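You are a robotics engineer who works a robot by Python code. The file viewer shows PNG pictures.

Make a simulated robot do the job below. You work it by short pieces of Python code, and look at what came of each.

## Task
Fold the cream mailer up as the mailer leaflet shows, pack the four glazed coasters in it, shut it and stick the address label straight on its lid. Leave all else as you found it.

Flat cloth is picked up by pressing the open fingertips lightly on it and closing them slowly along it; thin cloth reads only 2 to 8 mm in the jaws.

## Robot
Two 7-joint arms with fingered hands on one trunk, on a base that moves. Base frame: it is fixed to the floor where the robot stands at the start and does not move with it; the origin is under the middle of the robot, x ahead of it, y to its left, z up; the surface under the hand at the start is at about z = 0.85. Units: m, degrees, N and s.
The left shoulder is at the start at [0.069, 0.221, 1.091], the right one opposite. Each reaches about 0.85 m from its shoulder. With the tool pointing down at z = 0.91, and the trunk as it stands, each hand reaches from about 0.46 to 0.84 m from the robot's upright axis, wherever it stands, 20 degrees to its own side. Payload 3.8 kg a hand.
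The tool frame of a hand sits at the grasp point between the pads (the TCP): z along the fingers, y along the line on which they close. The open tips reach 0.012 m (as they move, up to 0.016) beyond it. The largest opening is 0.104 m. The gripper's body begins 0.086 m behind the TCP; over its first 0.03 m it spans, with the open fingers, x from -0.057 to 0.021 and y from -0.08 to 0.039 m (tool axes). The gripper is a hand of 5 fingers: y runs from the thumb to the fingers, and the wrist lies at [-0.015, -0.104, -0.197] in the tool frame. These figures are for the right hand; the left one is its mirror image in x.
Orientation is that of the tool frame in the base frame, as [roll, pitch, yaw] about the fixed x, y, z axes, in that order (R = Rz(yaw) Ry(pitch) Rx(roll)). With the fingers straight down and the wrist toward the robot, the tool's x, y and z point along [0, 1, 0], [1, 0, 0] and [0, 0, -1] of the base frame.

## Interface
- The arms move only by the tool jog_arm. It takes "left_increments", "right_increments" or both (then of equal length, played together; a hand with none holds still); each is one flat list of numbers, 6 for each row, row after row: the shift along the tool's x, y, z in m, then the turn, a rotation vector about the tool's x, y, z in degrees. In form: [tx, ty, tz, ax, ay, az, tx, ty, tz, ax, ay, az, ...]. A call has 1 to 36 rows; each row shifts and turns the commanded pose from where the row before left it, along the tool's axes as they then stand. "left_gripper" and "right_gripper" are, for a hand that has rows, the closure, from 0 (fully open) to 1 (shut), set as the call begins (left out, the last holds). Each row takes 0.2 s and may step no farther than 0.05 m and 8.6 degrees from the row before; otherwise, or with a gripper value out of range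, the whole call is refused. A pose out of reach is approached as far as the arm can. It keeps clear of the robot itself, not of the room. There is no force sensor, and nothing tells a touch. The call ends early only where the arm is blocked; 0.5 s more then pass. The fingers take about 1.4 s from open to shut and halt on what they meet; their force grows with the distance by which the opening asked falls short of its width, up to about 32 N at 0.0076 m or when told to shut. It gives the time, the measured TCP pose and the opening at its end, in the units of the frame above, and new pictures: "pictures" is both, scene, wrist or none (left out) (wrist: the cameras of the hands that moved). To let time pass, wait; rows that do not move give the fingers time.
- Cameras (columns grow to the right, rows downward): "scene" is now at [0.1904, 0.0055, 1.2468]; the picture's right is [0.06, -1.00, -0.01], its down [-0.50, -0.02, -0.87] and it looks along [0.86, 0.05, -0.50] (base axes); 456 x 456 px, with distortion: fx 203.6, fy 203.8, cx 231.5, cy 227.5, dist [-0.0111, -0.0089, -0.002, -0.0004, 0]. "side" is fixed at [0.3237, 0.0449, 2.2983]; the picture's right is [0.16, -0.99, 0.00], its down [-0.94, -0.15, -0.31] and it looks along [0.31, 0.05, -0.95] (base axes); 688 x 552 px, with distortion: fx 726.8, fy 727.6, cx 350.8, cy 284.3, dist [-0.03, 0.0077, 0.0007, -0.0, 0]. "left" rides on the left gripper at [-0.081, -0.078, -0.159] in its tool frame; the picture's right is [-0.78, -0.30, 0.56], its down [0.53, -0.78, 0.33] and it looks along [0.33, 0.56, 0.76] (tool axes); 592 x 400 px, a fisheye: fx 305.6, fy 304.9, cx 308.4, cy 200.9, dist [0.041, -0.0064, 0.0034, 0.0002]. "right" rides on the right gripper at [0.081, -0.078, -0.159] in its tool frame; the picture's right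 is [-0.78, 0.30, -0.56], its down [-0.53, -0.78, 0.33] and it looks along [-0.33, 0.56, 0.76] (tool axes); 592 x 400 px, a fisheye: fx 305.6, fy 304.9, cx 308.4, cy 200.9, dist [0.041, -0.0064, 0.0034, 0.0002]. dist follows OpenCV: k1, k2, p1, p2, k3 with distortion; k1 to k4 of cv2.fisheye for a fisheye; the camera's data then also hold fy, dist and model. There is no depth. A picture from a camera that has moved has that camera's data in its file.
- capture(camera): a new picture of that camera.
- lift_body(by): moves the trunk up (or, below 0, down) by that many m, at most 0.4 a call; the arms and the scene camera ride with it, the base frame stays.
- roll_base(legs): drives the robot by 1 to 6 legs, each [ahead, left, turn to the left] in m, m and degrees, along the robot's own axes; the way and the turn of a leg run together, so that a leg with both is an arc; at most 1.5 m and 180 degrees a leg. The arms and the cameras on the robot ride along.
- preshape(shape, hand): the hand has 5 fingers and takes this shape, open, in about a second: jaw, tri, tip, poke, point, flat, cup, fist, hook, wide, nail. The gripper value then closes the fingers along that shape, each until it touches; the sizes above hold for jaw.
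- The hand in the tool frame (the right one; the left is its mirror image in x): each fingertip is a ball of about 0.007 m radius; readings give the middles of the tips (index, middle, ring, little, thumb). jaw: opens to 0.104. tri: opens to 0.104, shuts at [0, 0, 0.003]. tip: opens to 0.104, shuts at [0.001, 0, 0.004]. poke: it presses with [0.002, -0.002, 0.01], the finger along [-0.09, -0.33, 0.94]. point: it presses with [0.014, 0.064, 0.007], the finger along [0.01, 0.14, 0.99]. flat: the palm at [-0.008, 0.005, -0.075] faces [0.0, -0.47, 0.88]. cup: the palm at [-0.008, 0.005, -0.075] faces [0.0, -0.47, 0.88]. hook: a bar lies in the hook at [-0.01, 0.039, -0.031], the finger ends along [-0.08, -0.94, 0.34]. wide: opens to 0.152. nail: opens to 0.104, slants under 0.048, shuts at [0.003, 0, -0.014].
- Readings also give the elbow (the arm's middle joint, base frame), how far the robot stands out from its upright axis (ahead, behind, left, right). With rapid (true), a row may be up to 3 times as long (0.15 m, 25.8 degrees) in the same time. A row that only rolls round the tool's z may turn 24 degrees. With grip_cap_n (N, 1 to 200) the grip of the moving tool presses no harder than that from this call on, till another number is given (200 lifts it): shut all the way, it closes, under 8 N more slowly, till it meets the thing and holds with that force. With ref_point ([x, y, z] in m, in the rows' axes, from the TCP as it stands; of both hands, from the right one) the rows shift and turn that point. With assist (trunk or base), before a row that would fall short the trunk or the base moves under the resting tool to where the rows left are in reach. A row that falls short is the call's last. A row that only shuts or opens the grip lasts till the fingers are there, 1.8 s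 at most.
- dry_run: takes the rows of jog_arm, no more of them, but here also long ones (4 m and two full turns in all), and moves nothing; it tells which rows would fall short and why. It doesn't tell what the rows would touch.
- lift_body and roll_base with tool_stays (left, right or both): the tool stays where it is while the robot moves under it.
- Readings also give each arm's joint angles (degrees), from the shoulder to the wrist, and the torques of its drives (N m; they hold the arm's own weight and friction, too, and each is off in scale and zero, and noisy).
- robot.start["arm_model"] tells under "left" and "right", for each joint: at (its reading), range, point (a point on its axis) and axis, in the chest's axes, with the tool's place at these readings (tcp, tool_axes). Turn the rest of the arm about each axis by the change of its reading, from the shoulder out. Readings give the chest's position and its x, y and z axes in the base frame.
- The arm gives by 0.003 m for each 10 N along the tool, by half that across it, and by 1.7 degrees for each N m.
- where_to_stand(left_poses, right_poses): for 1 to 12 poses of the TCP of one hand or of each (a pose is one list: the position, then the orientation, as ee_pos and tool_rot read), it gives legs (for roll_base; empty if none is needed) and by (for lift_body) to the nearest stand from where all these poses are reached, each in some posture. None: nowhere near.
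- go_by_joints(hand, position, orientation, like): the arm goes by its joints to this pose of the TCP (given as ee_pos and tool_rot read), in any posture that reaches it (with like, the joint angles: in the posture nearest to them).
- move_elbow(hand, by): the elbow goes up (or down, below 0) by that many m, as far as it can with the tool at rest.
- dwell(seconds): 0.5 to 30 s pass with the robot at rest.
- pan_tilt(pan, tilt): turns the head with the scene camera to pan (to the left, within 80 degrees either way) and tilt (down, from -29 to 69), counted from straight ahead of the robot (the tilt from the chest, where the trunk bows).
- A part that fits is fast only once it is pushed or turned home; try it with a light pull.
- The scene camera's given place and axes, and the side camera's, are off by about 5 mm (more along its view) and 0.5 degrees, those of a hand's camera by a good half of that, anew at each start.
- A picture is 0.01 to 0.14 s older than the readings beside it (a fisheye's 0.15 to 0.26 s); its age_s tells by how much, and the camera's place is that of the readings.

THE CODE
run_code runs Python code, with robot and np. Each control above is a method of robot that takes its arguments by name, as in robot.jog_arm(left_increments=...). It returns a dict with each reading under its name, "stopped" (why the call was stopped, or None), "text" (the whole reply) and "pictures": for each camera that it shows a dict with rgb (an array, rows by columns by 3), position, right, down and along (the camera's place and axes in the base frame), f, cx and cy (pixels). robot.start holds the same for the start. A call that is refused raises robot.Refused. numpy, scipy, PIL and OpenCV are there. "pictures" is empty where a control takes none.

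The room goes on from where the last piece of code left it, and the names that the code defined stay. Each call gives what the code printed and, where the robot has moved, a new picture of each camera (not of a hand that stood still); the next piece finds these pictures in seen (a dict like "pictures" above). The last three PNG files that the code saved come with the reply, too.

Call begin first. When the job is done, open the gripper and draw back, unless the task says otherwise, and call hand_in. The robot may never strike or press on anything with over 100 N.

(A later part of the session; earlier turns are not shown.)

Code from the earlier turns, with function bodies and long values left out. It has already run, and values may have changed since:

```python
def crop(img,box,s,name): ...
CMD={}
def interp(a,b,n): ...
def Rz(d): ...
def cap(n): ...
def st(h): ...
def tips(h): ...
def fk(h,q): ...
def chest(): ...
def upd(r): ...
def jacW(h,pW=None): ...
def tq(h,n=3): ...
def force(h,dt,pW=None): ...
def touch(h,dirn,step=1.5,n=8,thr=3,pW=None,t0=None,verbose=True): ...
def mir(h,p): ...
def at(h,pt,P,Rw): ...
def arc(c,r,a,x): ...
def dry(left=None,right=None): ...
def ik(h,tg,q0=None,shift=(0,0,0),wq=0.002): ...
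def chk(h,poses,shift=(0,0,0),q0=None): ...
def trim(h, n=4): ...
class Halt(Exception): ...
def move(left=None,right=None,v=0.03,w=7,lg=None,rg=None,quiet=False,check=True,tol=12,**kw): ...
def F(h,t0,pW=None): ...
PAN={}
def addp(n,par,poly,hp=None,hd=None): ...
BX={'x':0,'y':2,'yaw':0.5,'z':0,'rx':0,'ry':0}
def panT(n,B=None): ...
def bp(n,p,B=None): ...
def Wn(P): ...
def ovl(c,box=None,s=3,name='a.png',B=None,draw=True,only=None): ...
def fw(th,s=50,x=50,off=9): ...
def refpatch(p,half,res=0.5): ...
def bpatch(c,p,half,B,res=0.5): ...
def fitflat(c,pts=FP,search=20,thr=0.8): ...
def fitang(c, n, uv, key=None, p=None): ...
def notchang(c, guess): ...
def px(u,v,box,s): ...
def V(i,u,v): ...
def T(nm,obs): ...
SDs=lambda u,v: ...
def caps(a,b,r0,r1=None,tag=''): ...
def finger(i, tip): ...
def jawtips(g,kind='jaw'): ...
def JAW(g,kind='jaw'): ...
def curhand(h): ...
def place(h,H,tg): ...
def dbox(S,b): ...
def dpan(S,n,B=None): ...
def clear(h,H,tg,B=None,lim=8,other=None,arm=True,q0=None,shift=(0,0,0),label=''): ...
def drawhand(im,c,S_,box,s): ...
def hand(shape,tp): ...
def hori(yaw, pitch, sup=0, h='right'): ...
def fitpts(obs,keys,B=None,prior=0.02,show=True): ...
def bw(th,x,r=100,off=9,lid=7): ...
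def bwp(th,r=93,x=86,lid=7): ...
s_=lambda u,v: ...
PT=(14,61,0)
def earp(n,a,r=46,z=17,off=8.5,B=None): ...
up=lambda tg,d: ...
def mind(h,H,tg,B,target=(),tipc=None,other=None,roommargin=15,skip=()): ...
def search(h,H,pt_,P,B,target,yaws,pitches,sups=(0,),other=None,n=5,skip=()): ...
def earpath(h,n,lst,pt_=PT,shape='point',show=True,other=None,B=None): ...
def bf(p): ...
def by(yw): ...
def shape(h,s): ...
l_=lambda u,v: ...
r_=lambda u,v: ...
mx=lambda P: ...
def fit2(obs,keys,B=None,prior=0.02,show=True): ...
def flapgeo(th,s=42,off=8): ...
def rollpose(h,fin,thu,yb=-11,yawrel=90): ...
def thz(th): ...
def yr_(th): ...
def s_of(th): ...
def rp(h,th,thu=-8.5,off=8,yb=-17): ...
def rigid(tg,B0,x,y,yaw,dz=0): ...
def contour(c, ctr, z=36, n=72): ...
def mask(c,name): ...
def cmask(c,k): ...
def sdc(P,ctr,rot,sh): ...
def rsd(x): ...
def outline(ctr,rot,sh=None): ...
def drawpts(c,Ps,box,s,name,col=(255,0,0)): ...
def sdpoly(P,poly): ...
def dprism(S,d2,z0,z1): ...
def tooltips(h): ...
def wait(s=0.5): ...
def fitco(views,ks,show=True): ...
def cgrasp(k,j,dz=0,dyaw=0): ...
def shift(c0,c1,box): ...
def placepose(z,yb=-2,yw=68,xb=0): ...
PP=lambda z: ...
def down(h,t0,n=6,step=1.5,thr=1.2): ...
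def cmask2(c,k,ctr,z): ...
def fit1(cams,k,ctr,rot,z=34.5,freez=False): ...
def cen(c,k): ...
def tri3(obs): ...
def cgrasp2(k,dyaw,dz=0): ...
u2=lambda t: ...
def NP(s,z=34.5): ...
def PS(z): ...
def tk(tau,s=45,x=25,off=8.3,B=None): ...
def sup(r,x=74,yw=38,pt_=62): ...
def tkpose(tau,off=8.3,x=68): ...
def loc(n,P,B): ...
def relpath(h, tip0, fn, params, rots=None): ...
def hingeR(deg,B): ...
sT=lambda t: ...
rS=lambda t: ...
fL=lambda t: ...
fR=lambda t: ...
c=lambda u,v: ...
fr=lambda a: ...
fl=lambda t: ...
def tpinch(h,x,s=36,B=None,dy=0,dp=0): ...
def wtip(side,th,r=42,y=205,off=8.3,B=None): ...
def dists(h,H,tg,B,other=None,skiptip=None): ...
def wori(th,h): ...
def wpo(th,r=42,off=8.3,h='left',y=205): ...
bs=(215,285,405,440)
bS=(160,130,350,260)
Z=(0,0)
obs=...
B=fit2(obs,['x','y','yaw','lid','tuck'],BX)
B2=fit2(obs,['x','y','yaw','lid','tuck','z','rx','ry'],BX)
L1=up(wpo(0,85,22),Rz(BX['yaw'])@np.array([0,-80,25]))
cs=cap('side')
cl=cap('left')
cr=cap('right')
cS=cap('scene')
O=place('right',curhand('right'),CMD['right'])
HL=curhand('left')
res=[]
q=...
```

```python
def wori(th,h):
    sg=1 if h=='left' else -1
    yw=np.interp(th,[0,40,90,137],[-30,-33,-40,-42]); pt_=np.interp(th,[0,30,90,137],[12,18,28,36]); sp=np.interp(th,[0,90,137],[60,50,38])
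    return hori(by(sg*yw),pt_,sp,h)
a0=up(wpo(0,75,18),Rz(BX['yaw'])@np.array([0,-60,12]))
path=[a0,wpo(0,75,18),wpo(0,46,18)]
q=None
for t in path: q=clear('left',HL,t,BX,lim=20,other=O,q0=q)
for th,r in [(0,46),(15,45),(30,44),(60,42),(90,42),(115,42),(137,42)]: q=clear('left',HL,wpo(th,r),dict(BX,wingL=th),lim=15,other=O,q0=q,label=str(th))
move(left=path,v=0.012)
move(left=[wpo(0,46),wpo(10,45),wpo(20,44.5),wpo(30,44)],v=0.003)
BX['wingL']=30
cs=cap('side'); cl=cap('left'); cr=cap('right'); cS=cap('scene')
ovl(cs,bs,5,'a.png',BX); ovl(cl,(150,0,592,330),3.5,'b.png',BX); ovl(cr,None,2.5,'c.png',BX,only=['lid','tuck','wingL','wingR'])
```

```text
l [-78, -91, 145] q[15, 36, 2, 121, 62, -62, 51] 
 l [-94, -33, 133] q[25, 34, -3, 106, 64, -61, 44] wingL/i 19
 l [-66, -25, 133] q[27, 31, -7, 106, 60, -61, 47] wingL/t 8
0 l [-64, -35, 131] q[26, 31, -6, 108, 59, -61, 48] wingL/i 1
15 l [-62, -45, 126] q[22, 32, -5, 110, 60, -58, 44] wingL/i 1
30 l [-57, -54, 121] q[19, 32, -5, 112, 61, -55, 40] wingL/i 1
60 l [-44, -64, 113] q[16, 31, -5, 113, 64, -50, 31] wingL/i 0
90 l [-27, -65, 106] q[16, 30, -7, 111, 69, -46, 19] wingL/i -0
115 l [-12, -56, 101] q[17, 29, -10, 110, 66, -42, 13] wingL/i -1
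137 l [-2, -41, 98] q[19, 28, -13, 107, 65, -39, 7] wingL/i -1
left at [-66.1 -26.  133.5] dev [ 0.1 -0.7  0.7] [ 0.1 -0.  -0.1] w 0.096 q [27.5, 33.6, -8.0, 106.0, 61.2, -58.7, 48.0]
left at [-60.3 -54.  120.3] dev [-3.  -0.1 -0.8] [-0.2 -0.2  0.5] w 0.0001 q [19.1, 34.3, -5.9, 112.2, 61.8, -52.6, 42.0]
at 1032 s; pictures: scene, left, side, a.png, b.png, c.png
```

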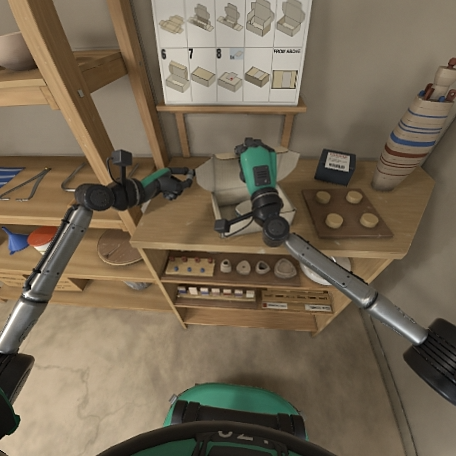

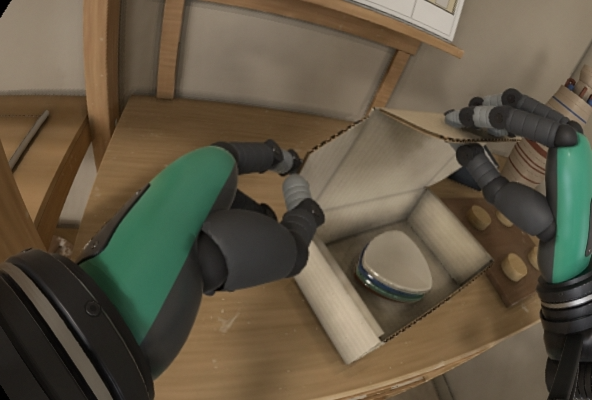

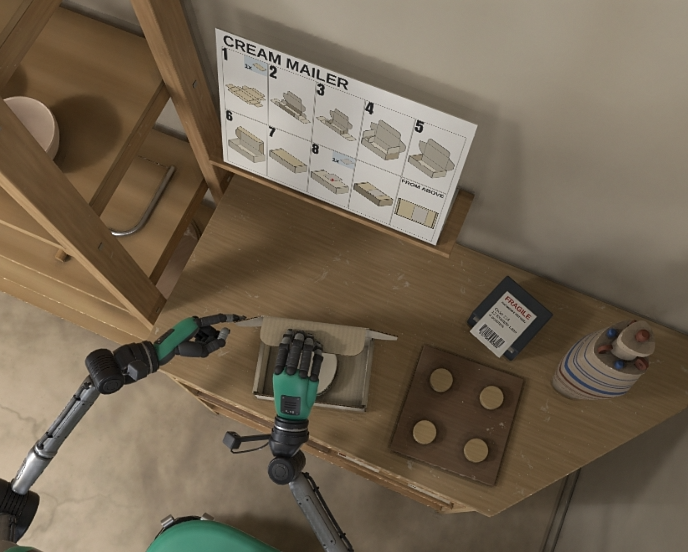

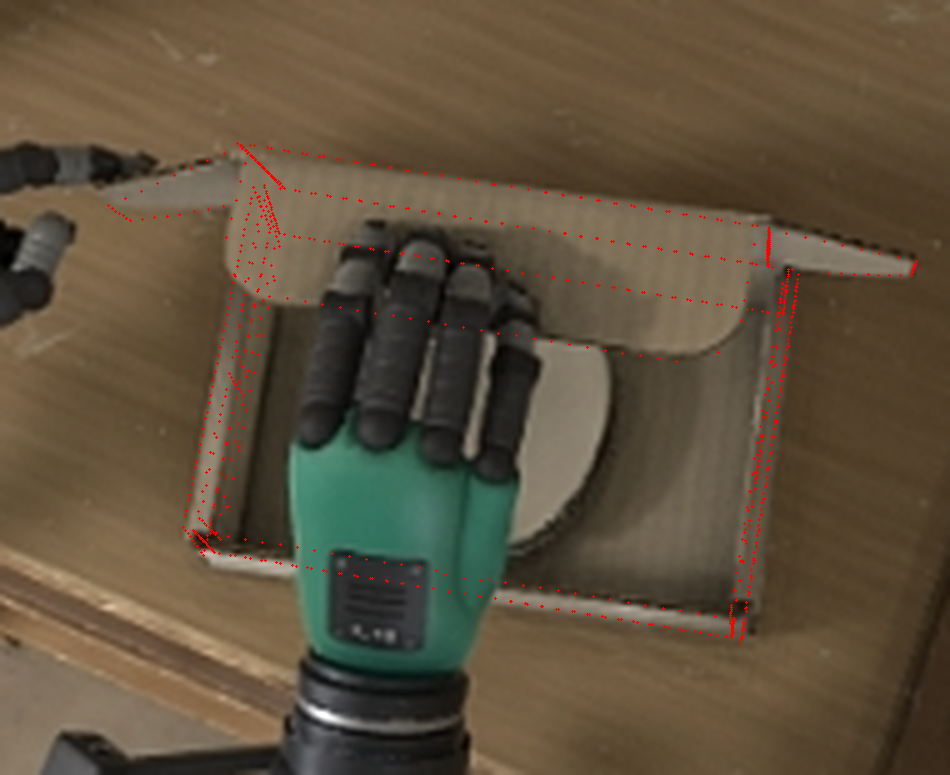

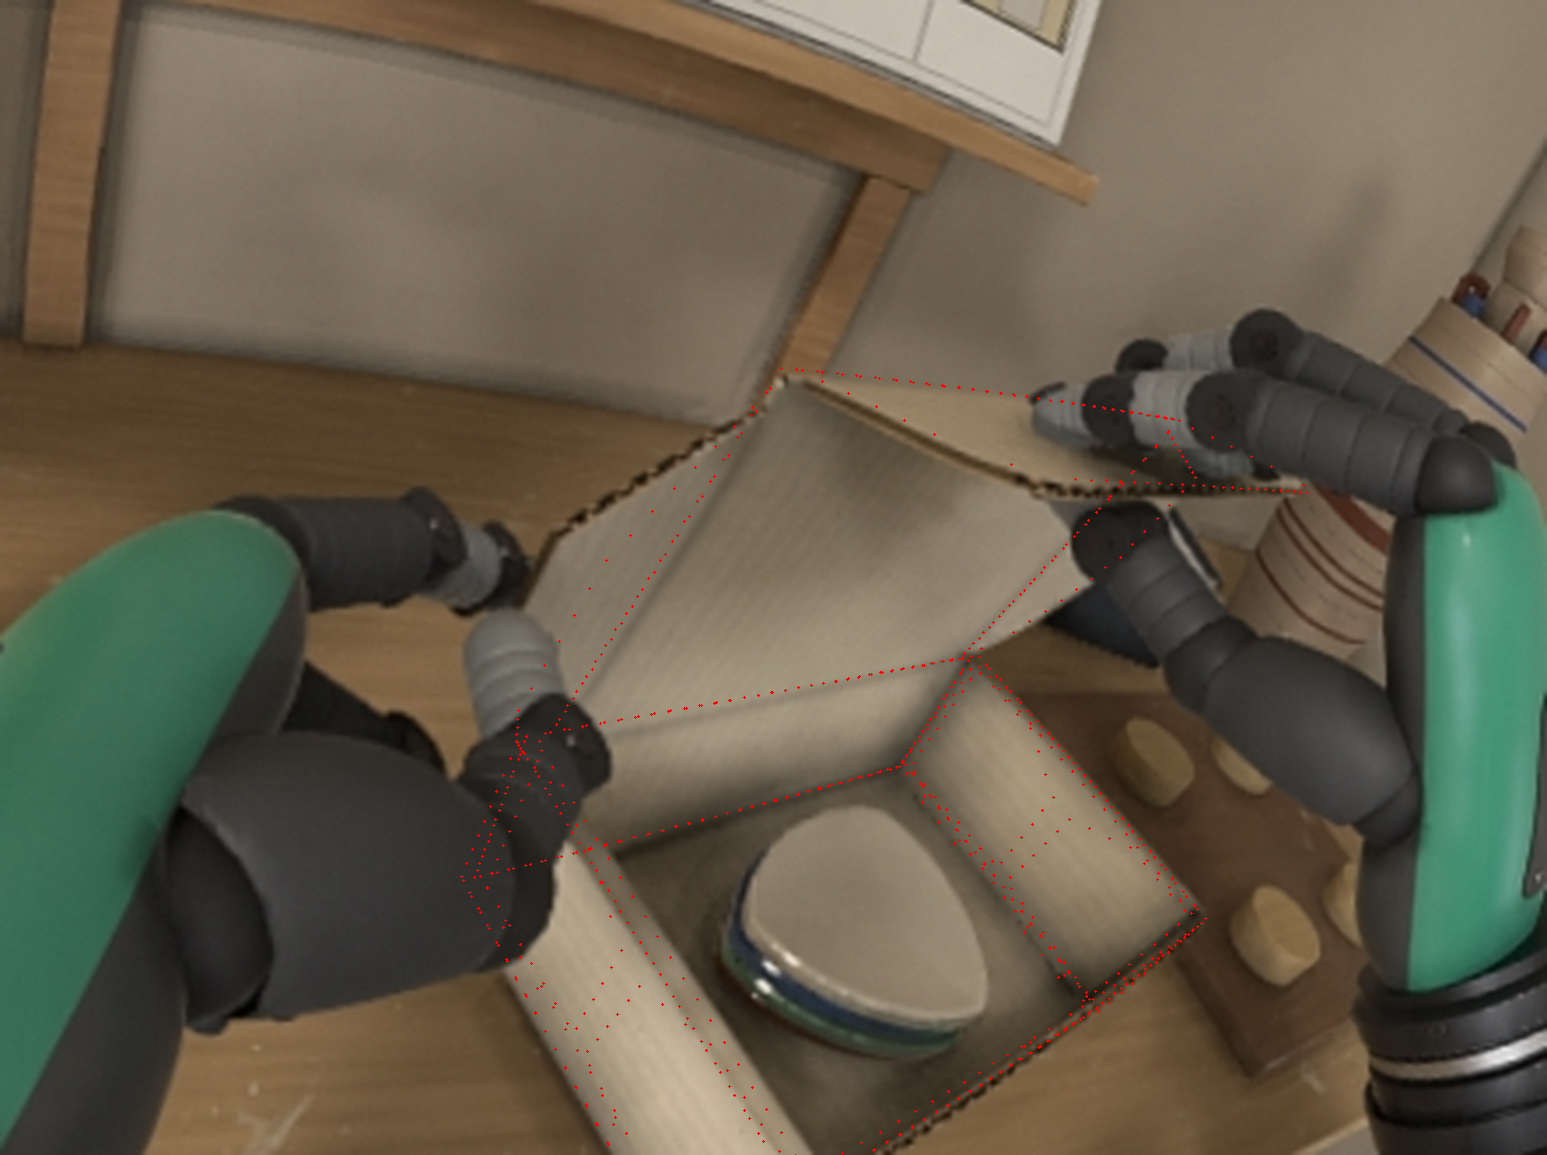

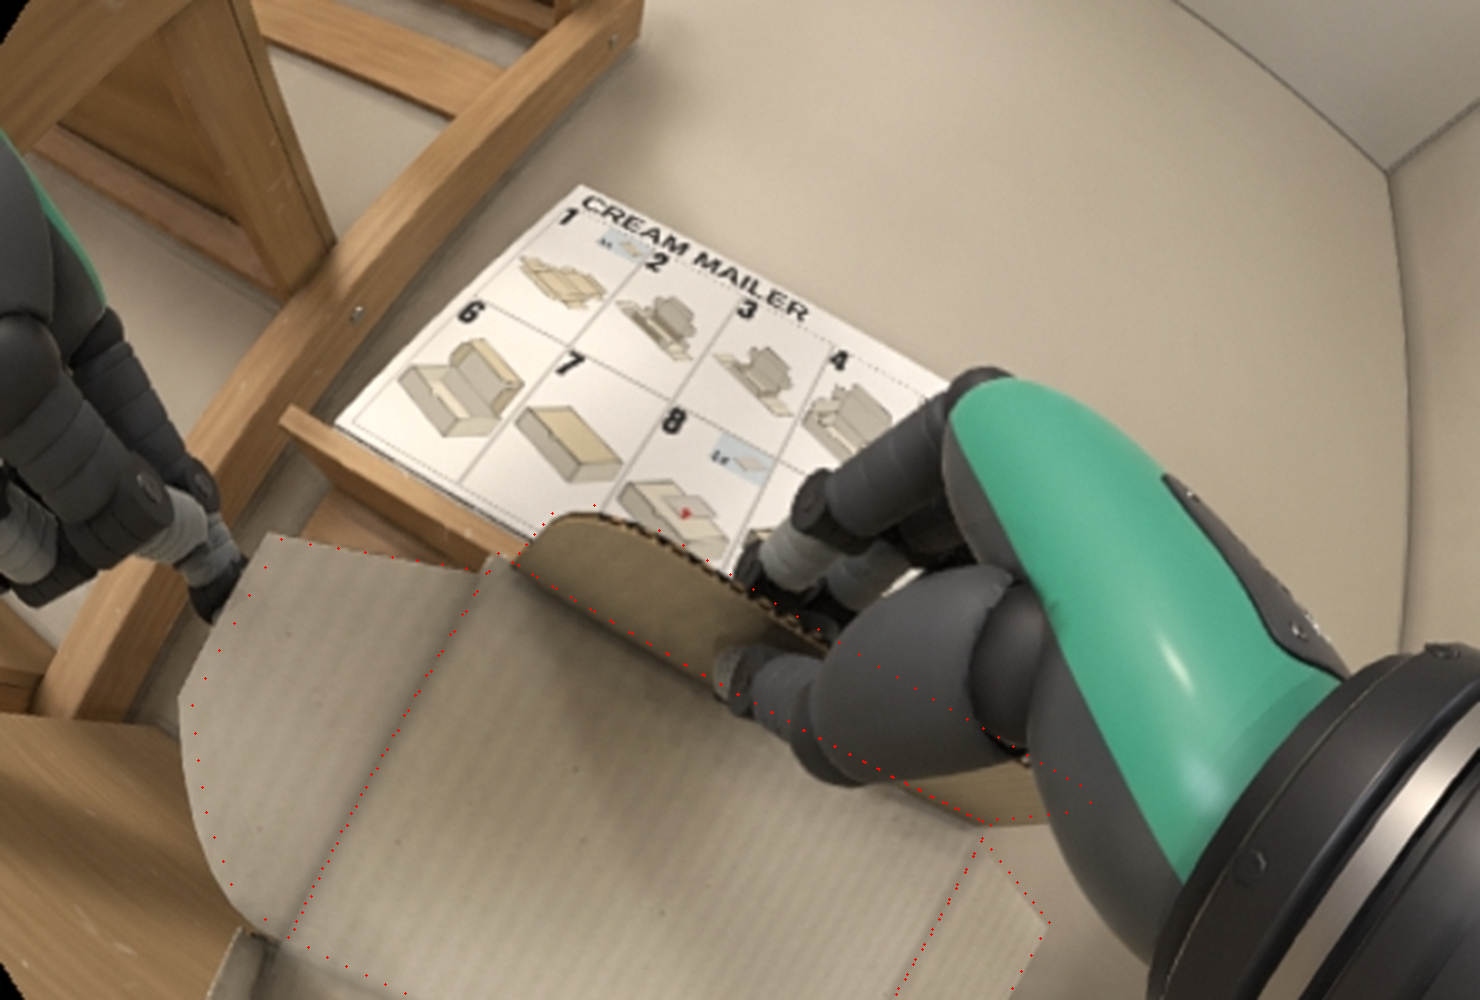

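```python
BX.update(x=90,y=-1.5,yaw=17.5,lid=10)
move(left=[wpo(t,41) for t in (40,50,60,70,80,90)],v=0.003)
BX['wingL']=90
cs=cap('side'); cl=cap('left'); cr=cap('right'); cS=cap('scene')
ovl(cs,bs,5,'a.png',BX); ovl(cS,bS,6,'b.png',BX); ovl(cr,None,2.5,'c.png',BX,only=['lid','tuck','wingL','wingR'])
```

```text
left at [-24.5 -70.1 108.8] dev [-0.4 -1.3  1.9] [-0.2 -0.2  0.4] w 0.0959 q [15.1, 33.5, -9.1, 113.5, 66.1, -42.6, 25.5]
at 1036 s; pictures: scene, left, side, a.png, b.png, c.png
```

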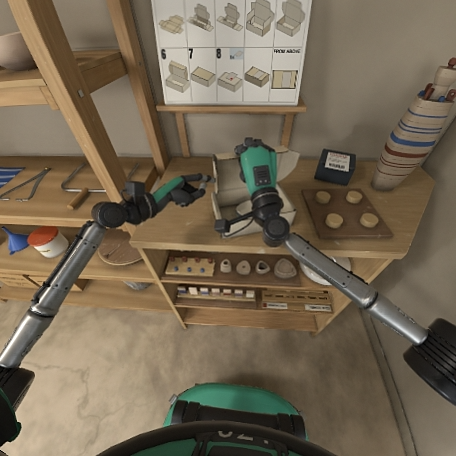

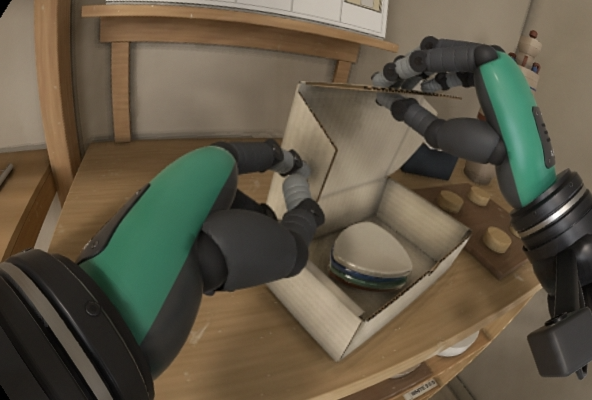

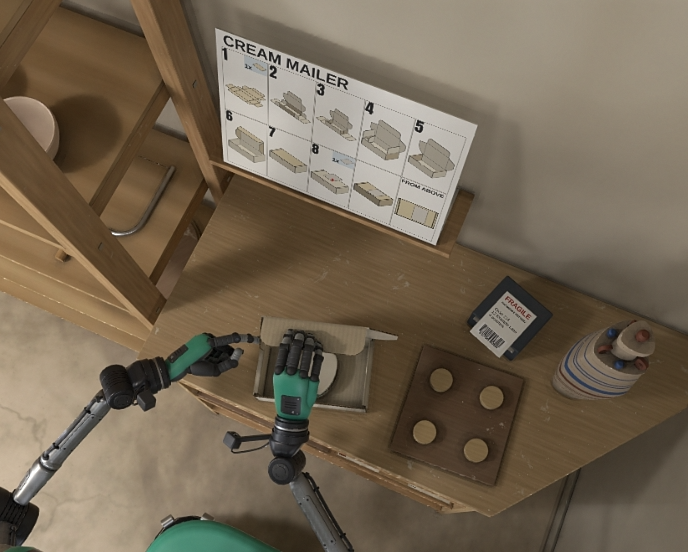

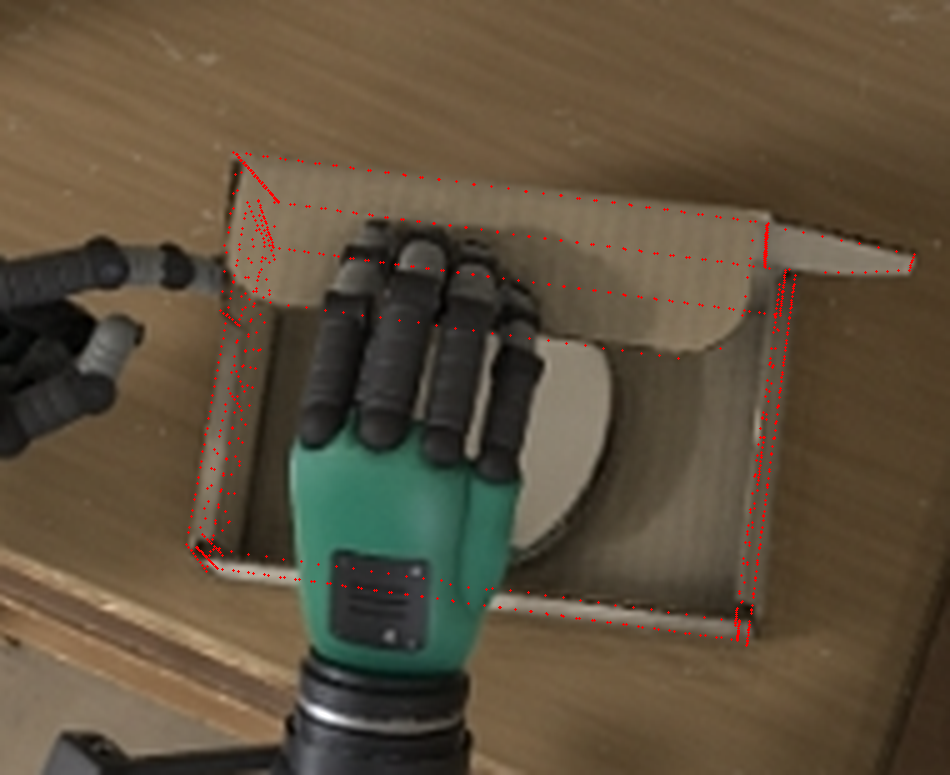

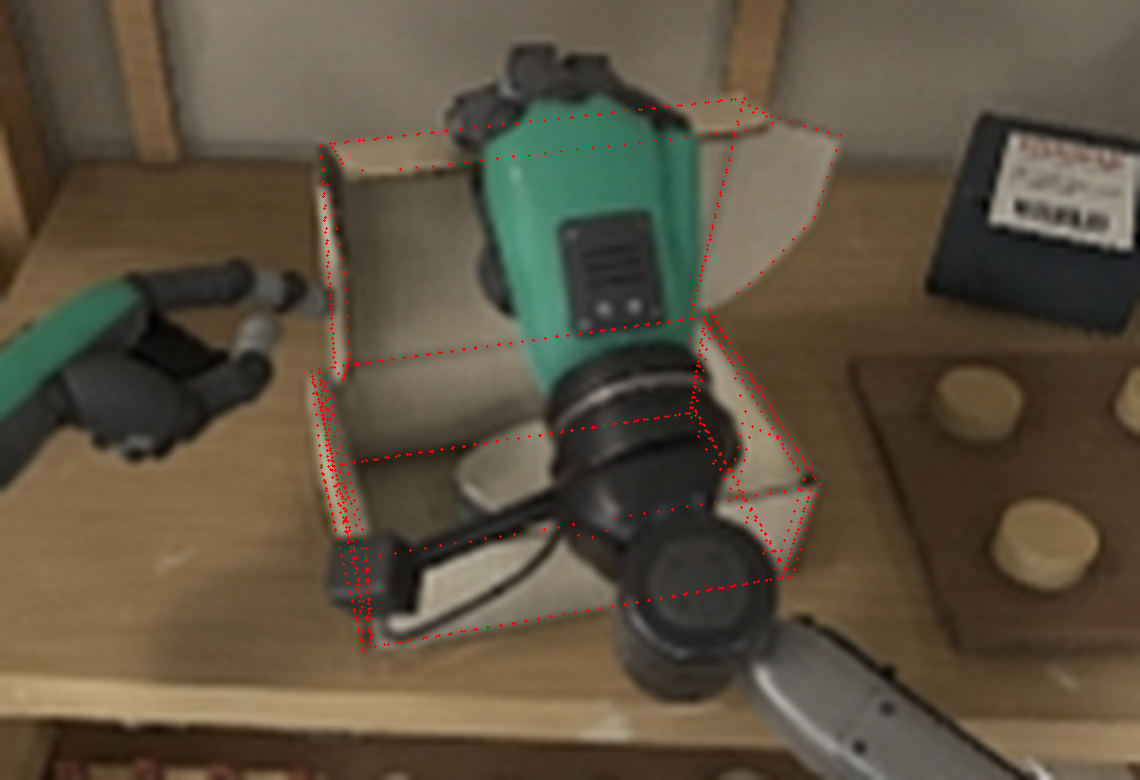

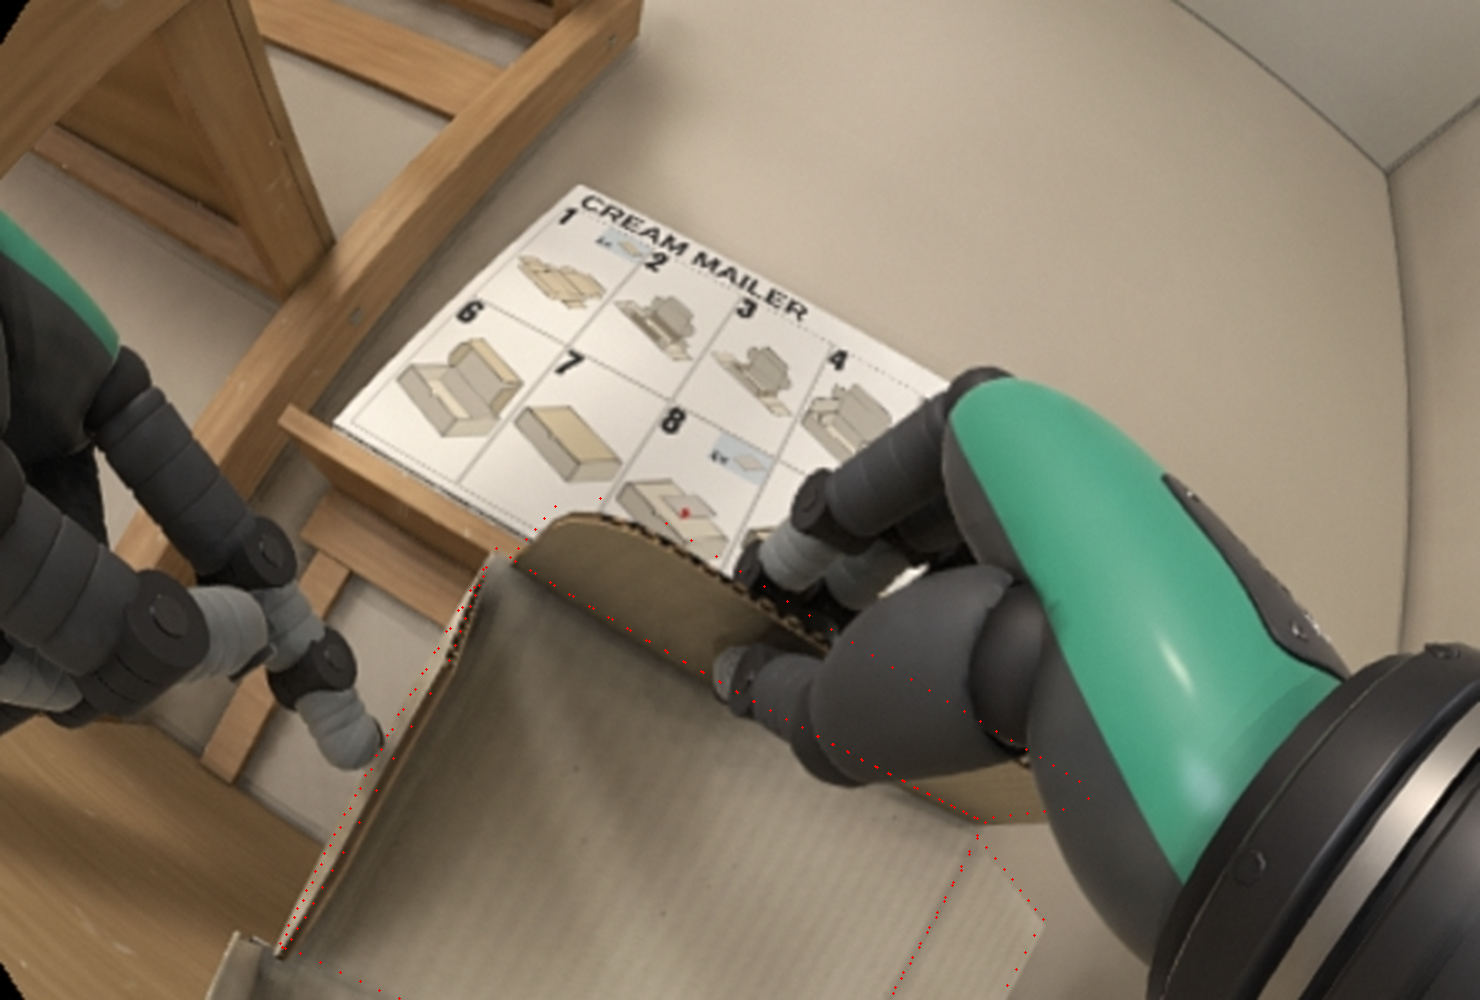

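```python
BX.update(x=90.5,y=-2,yaw=18)
move(left=[wpo(t,41) for t in (100,110,120,128,135)],v=0.003)
BX['wingL']=135
cl=cap('left'); cr=cap('right'); cS=cap('scene')
ovl(cr,None,2.5,'a.png',BX,only=['lid','tuck','wingL','wingR'])
cr135=cr
move(left=[wpo(t,41) for t in (120,105,90,75)],v=0.005)
BX['wingL']=92
cl=cap('left'); cr=cap('right'); cS=cap('scene')
ovl(cS,bS,6,'b.png',BX); ovl(cr,None,2.5,'c.png',BX,only=['lid','tuck','wingL','wingR'])
```

```text
left at [ -0.7 -49.6  99.4] dev [-0.2 -1.8  0.6] [ 0.  -0.   0.4] w 0.0 q [17.9, 31.0, -14.9, 110.9, 59.4, -35.3, 15.7]
left at [-32.8 -73.2 111.5] dev [-1.3 -1.5  1.4] [-0.1 -0.2 -0.1] w 0.0962 q [14.4, 34.1, -7.8, 115.3, 63.3, -44.6, 31.4]
at 1042 s; pictures: scene, left, side, a.png, b.png, c.png
```

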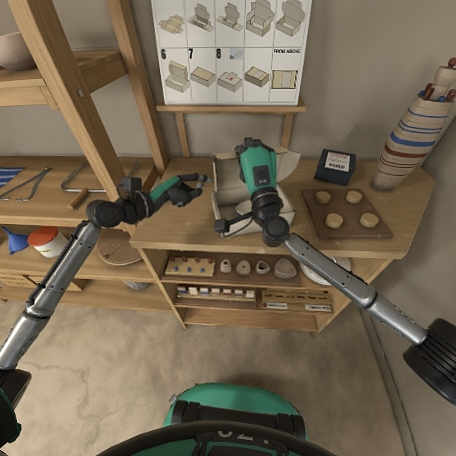

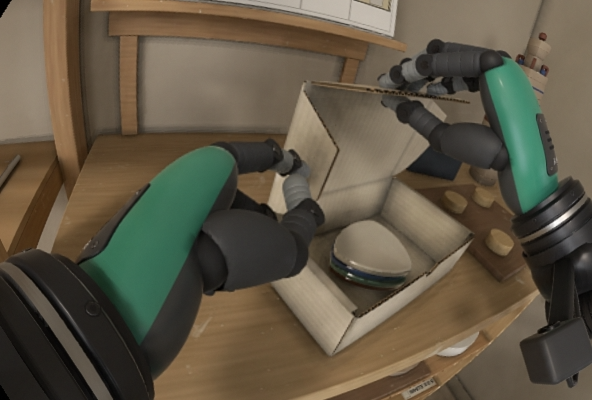

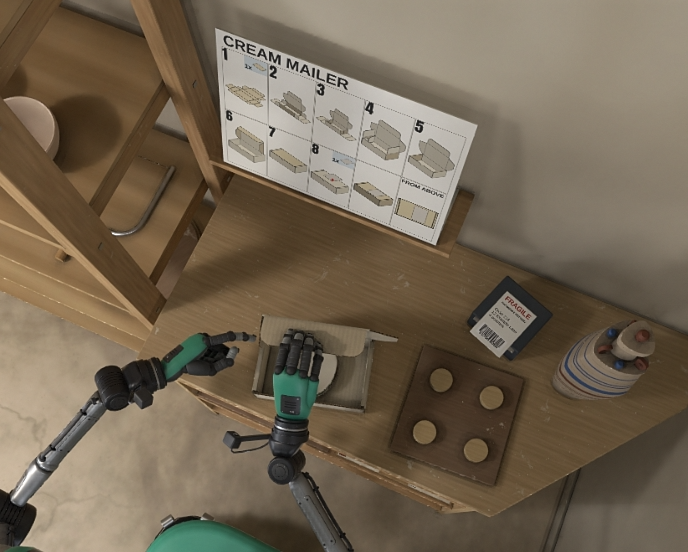

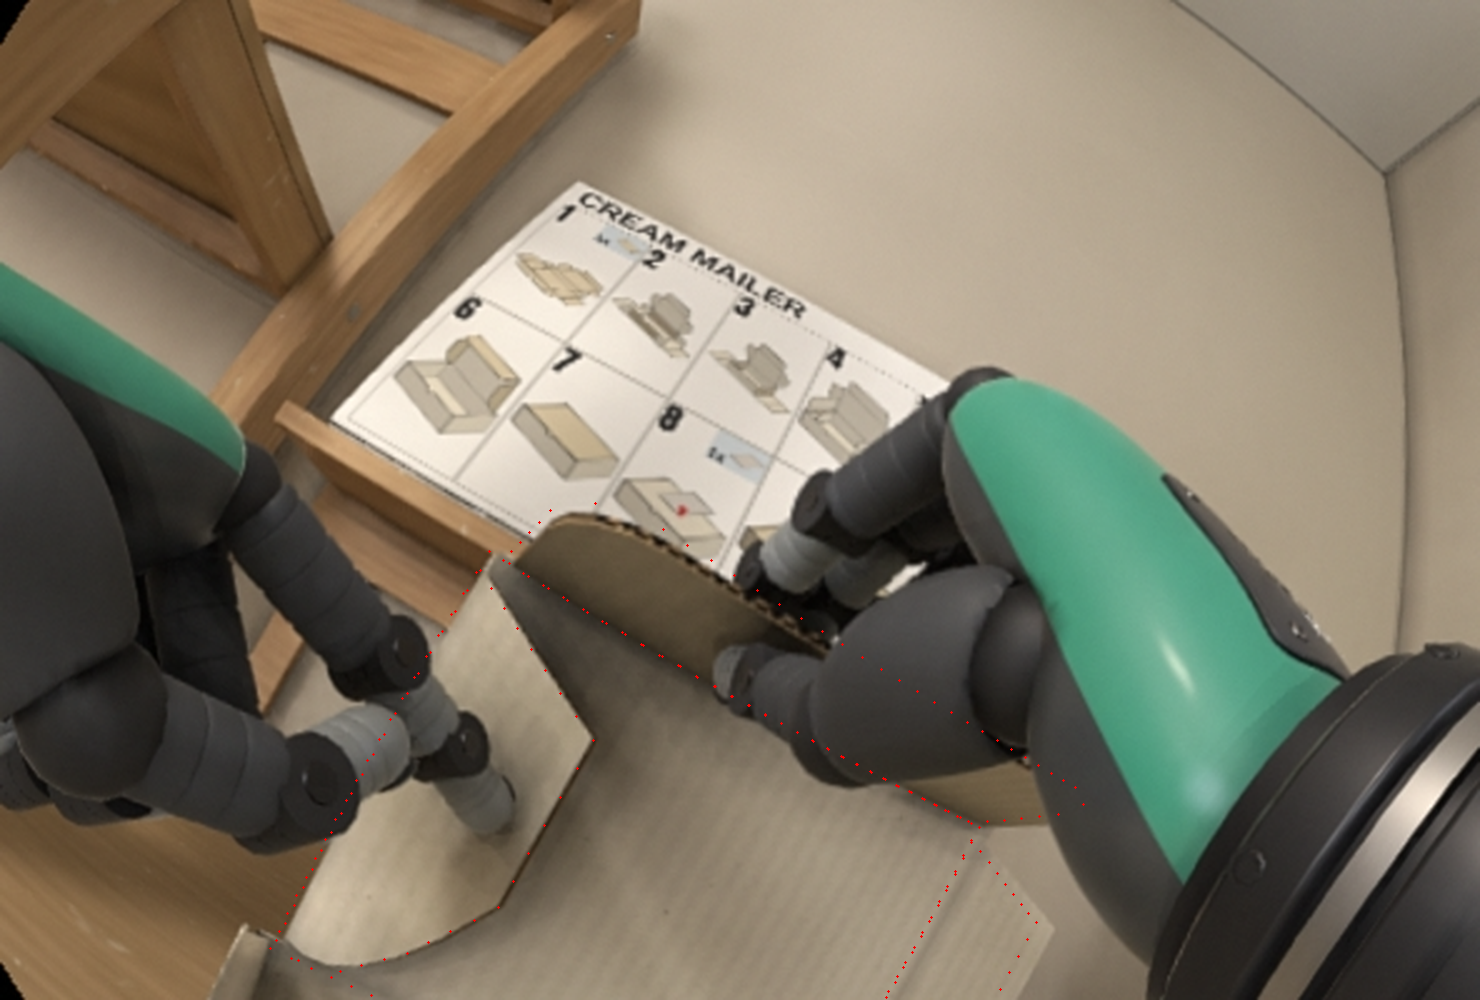

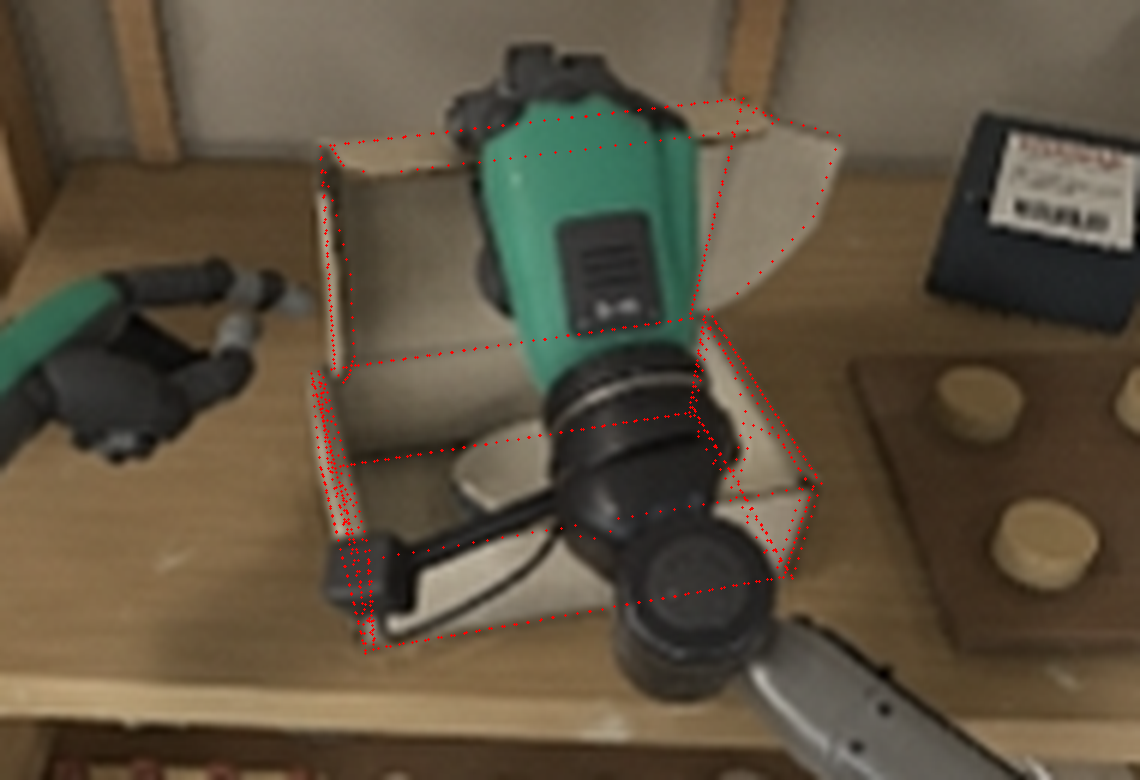

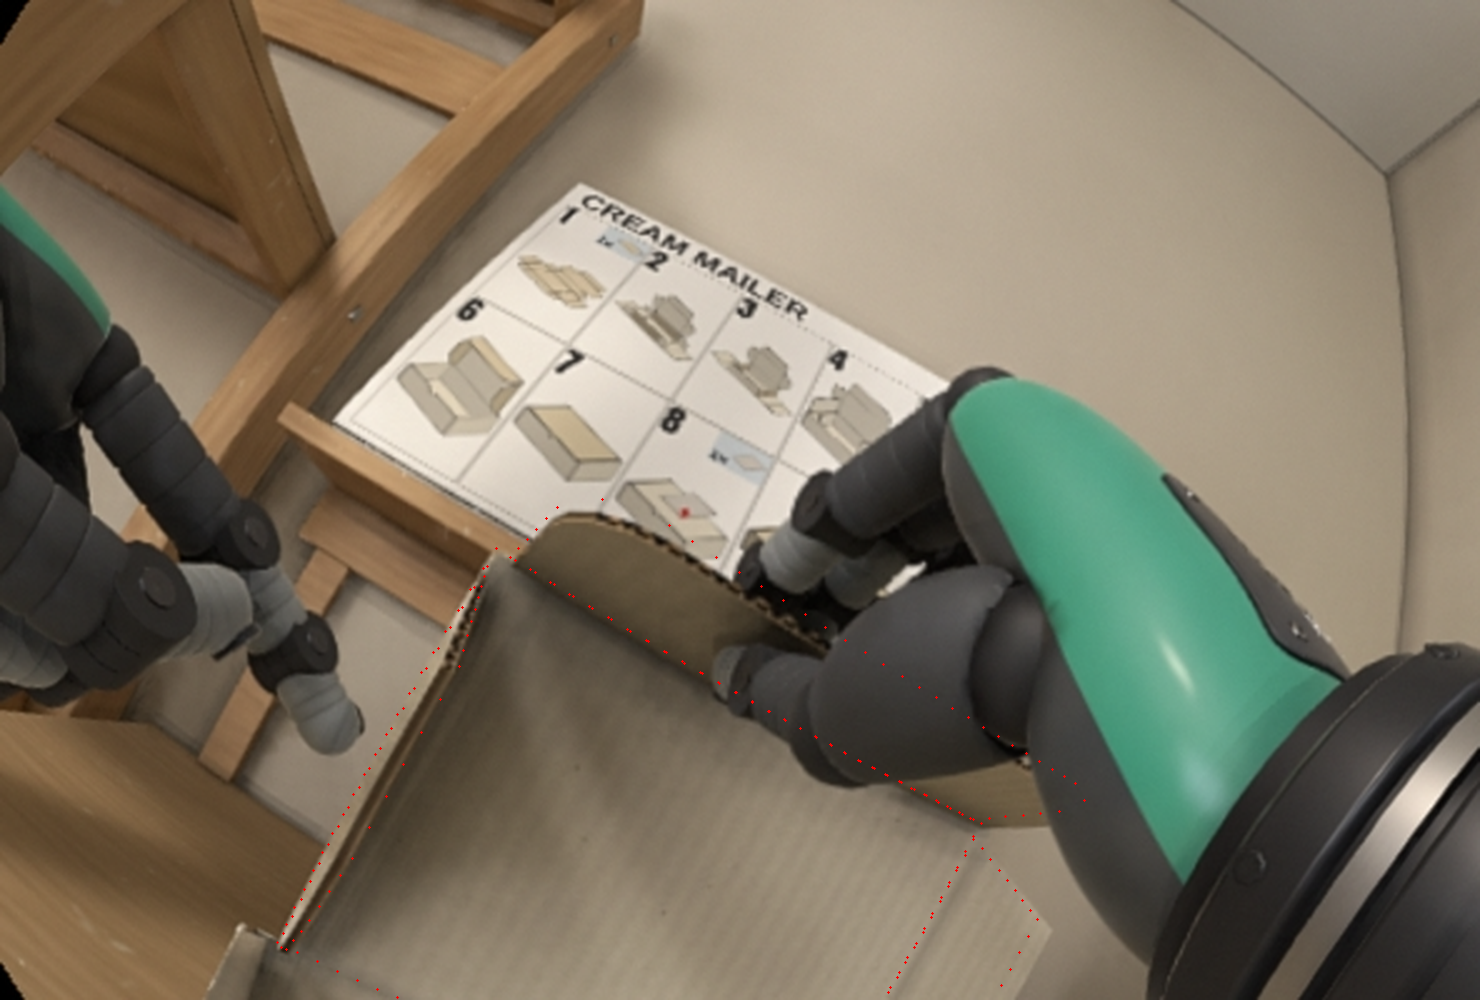

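```python
ovl(cl,(240,60,500,370),3.6,'a.png',BX,draw=False)
crop(cr['rgb'],(70,200,250,400),5,'b.png')
crop(cS['rgb'],(200,140,240,210),14,'c.png')
```

```text
at 1042 s; pictures: a.png, b.png, c.png
```

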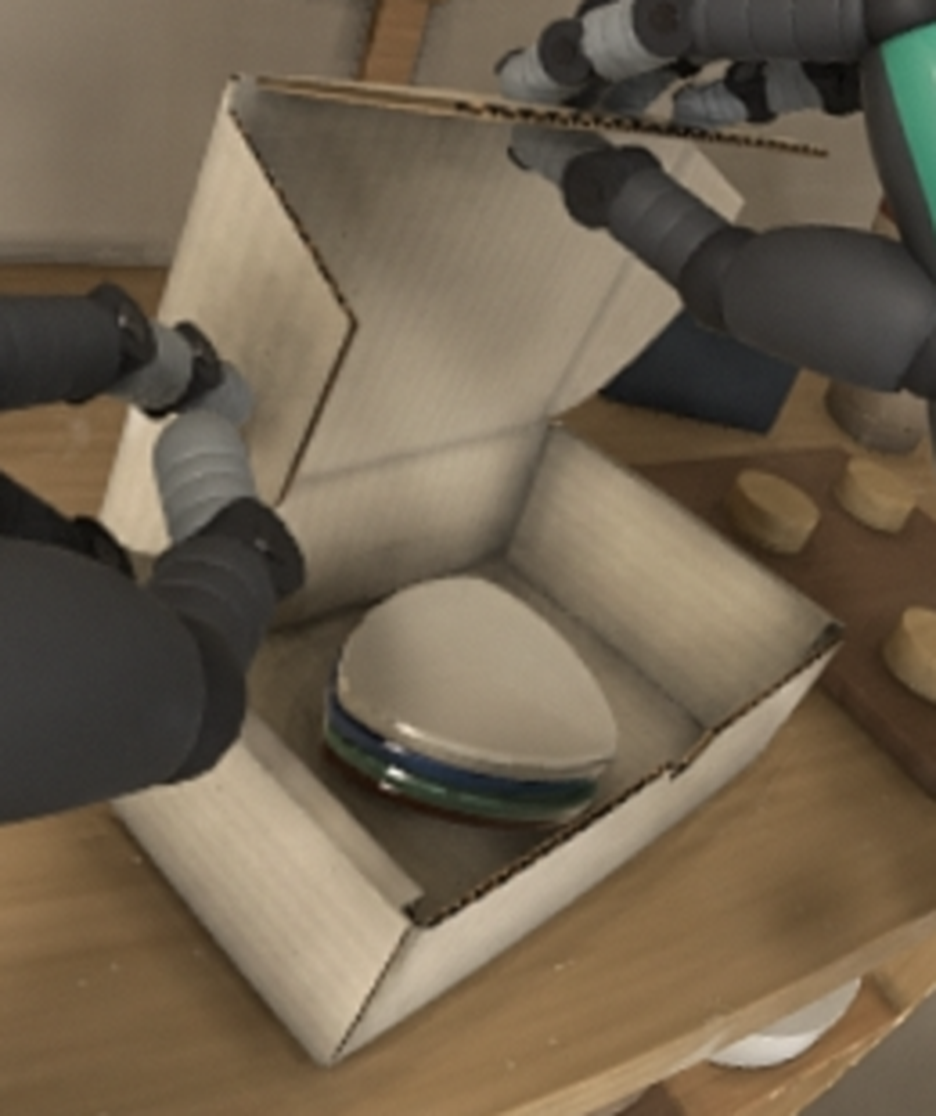

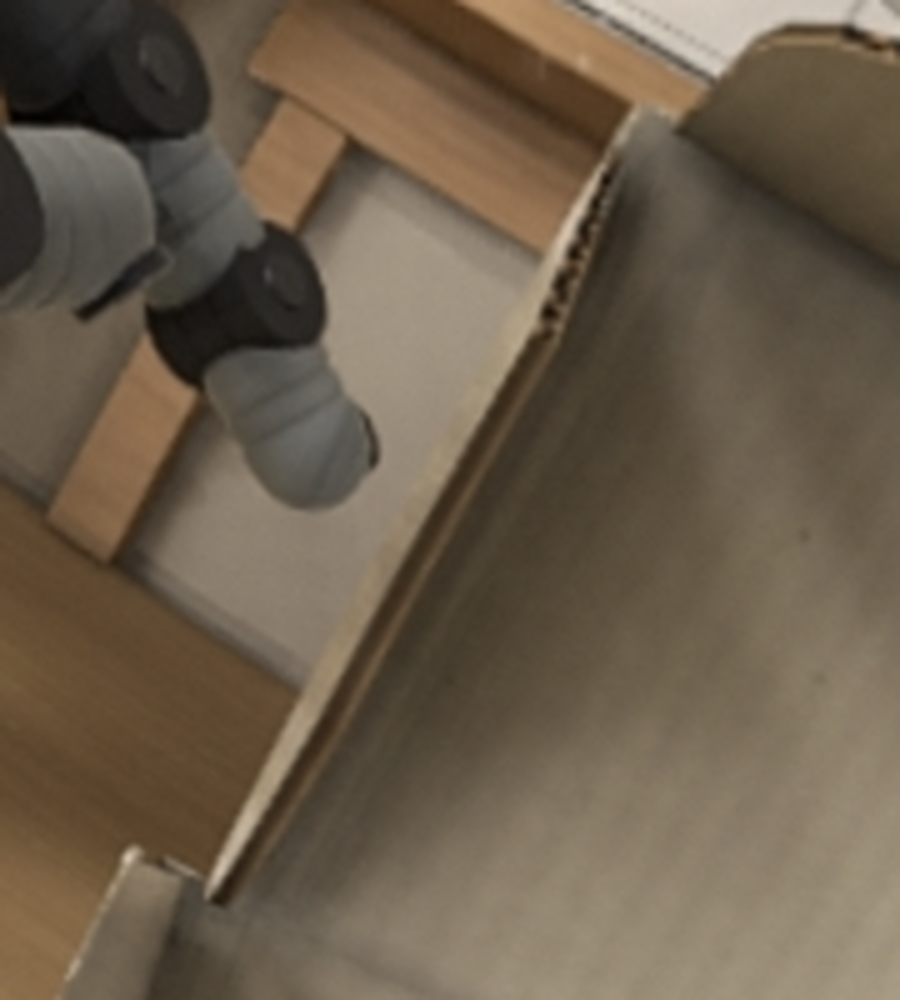

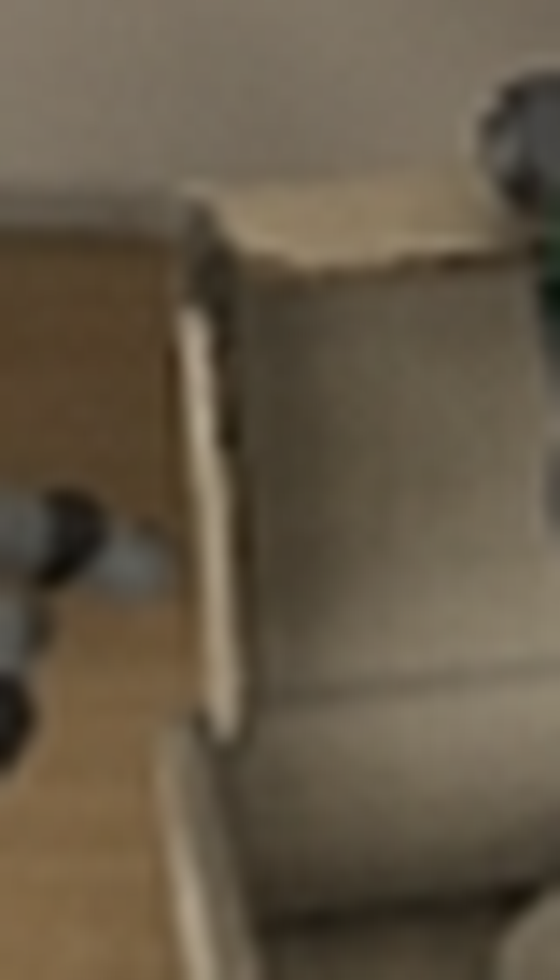

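```python
bl=(240,60,500,370); br=(70,200,250,400)
def obsL(): return [(cl,'lid',(-96.5,259),px(236,76,bl,3.6)),(cl,'floor',(-108.5,-66.3),px(330,1062,bl,3.6)),(cl,'front',(104.5,-129.5),px(838,632,bl,3.6)),(cl,'front',(-104.5,-129.5),px(418,922,bl,3.6)),(cl,'lid',(96.5,129.5),px(548,418,bl,3.6)),(cl,'wingR',(150.5,234),px(745,200,bl,3.6)),
  (cr,'lid',(-96.5,259),px(640,108,br,5)),(cr,'wingR',(150.5,234),px(1052,930,Z,2.5)),(cr,'tuck',(-92,259),px(680,130,br,5)),(cr,'wingL',(-106,134.5),px(217,900,br,5))]
obs=obsL()+[(cl,'wingL',(-150.5,234),px(354,320,bl,3.6)),(cl,'wingL',(-150.5,188),px(282,497,bl,3.6)),(cr,'wingL',(-150.5,234),px(548,335,br,5)),(cr,'wingL',(-150.5,188),px(418,560,br,5)),(cS,'wingL',(-150.5,234),px(232,450,(200,140),14))]
B=fit2(obs,['x','y','yaw','lid','wingL'],BX)
B2=fit2(obs,['x','y','yaw','lid','wingL','ry','z'],BX)
```

```text
{'x': 87.4, 'y': 3.6, 'yaw': 15.9, 'lid': 10.9, 'wingL': 91.5}
[[6.7, -0.7], [-3.2, -5.1], [2.2, 0.8], [1.1, -4.9], [1.0, -0.0], [3.2, -1.6], [-0.2, -0.4], [-4.8, -3.5], [-2.7, -1.3], [1.8, -5.6], [7.3, -0.8], [5.6, -2.2], [-0.8, -1.0], [-14.9, 26.8], [0.7, 2.4]]
{'x': 87.0, 'y': 2.5, 'yaw': 16.1, 'lid': 9.1, 'wingL': 91.1, 'ry': 0.4, 'z': -2.7}
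[[4.6, 0.1], [-3.3, -2.7], [1.1, 3.2], [1.4, -2.2], [0.2, 2.3], [0.6, -0.3], [-1.1, 2.2], [-8.0, -1.1], [-3.7, 1.3], [-0.0, -3.4], [5.9, -2.2], [5.1, -2.3], [-0.5, -1.3], [-15.3, 26.5], [0.6, 1.9]]
at 1042 s; pictures: none, as the robot has not moved
```

```python
move(left=[wpo(t,41) for t in (90,105,120,130)],v=0.006); move(left=[wpo(140,41)],v=0.002)
move(left=[wpo(t,41) for t in (120,105,90,75)],v=0.006)
BX['wingL']=94
cl=cap('left'); cr=cap('right'); cS=cap('scene')
crop(cr['rgb'],(70,200,250,400),5,'b.png'); crop(cS['rgb'],(200,140,240,210),14,'c.png')
```

```text
left at [ -3.7 -52.8 100.2] dev [-1.4 -1.4  0.8] [-0.1  0.   0.3] w 0.0 q [17.4, 31.5, -14.4, 111.7, 59.8, -36.1, 17.4]
left at [  1.  -46.2  99.3] dev [-0.5 -1.7  0.6] [ 0.1 -0.3  0.3] w 0.0961 q [18.5, 31.0, -15.6, 110.3, 59.9, -34.4, 15.0]
left at [-32.1 -73.8 110.9] dev [-0.6 -2.   0.8] [-0.1  0.2 -0. ] w 0.0 q [14.5, 34.2, -8.2, 115.3, 62.7, -44.4, 31.6]
at 1047 s; pictures: scene, left, side, b.png, c.png
```

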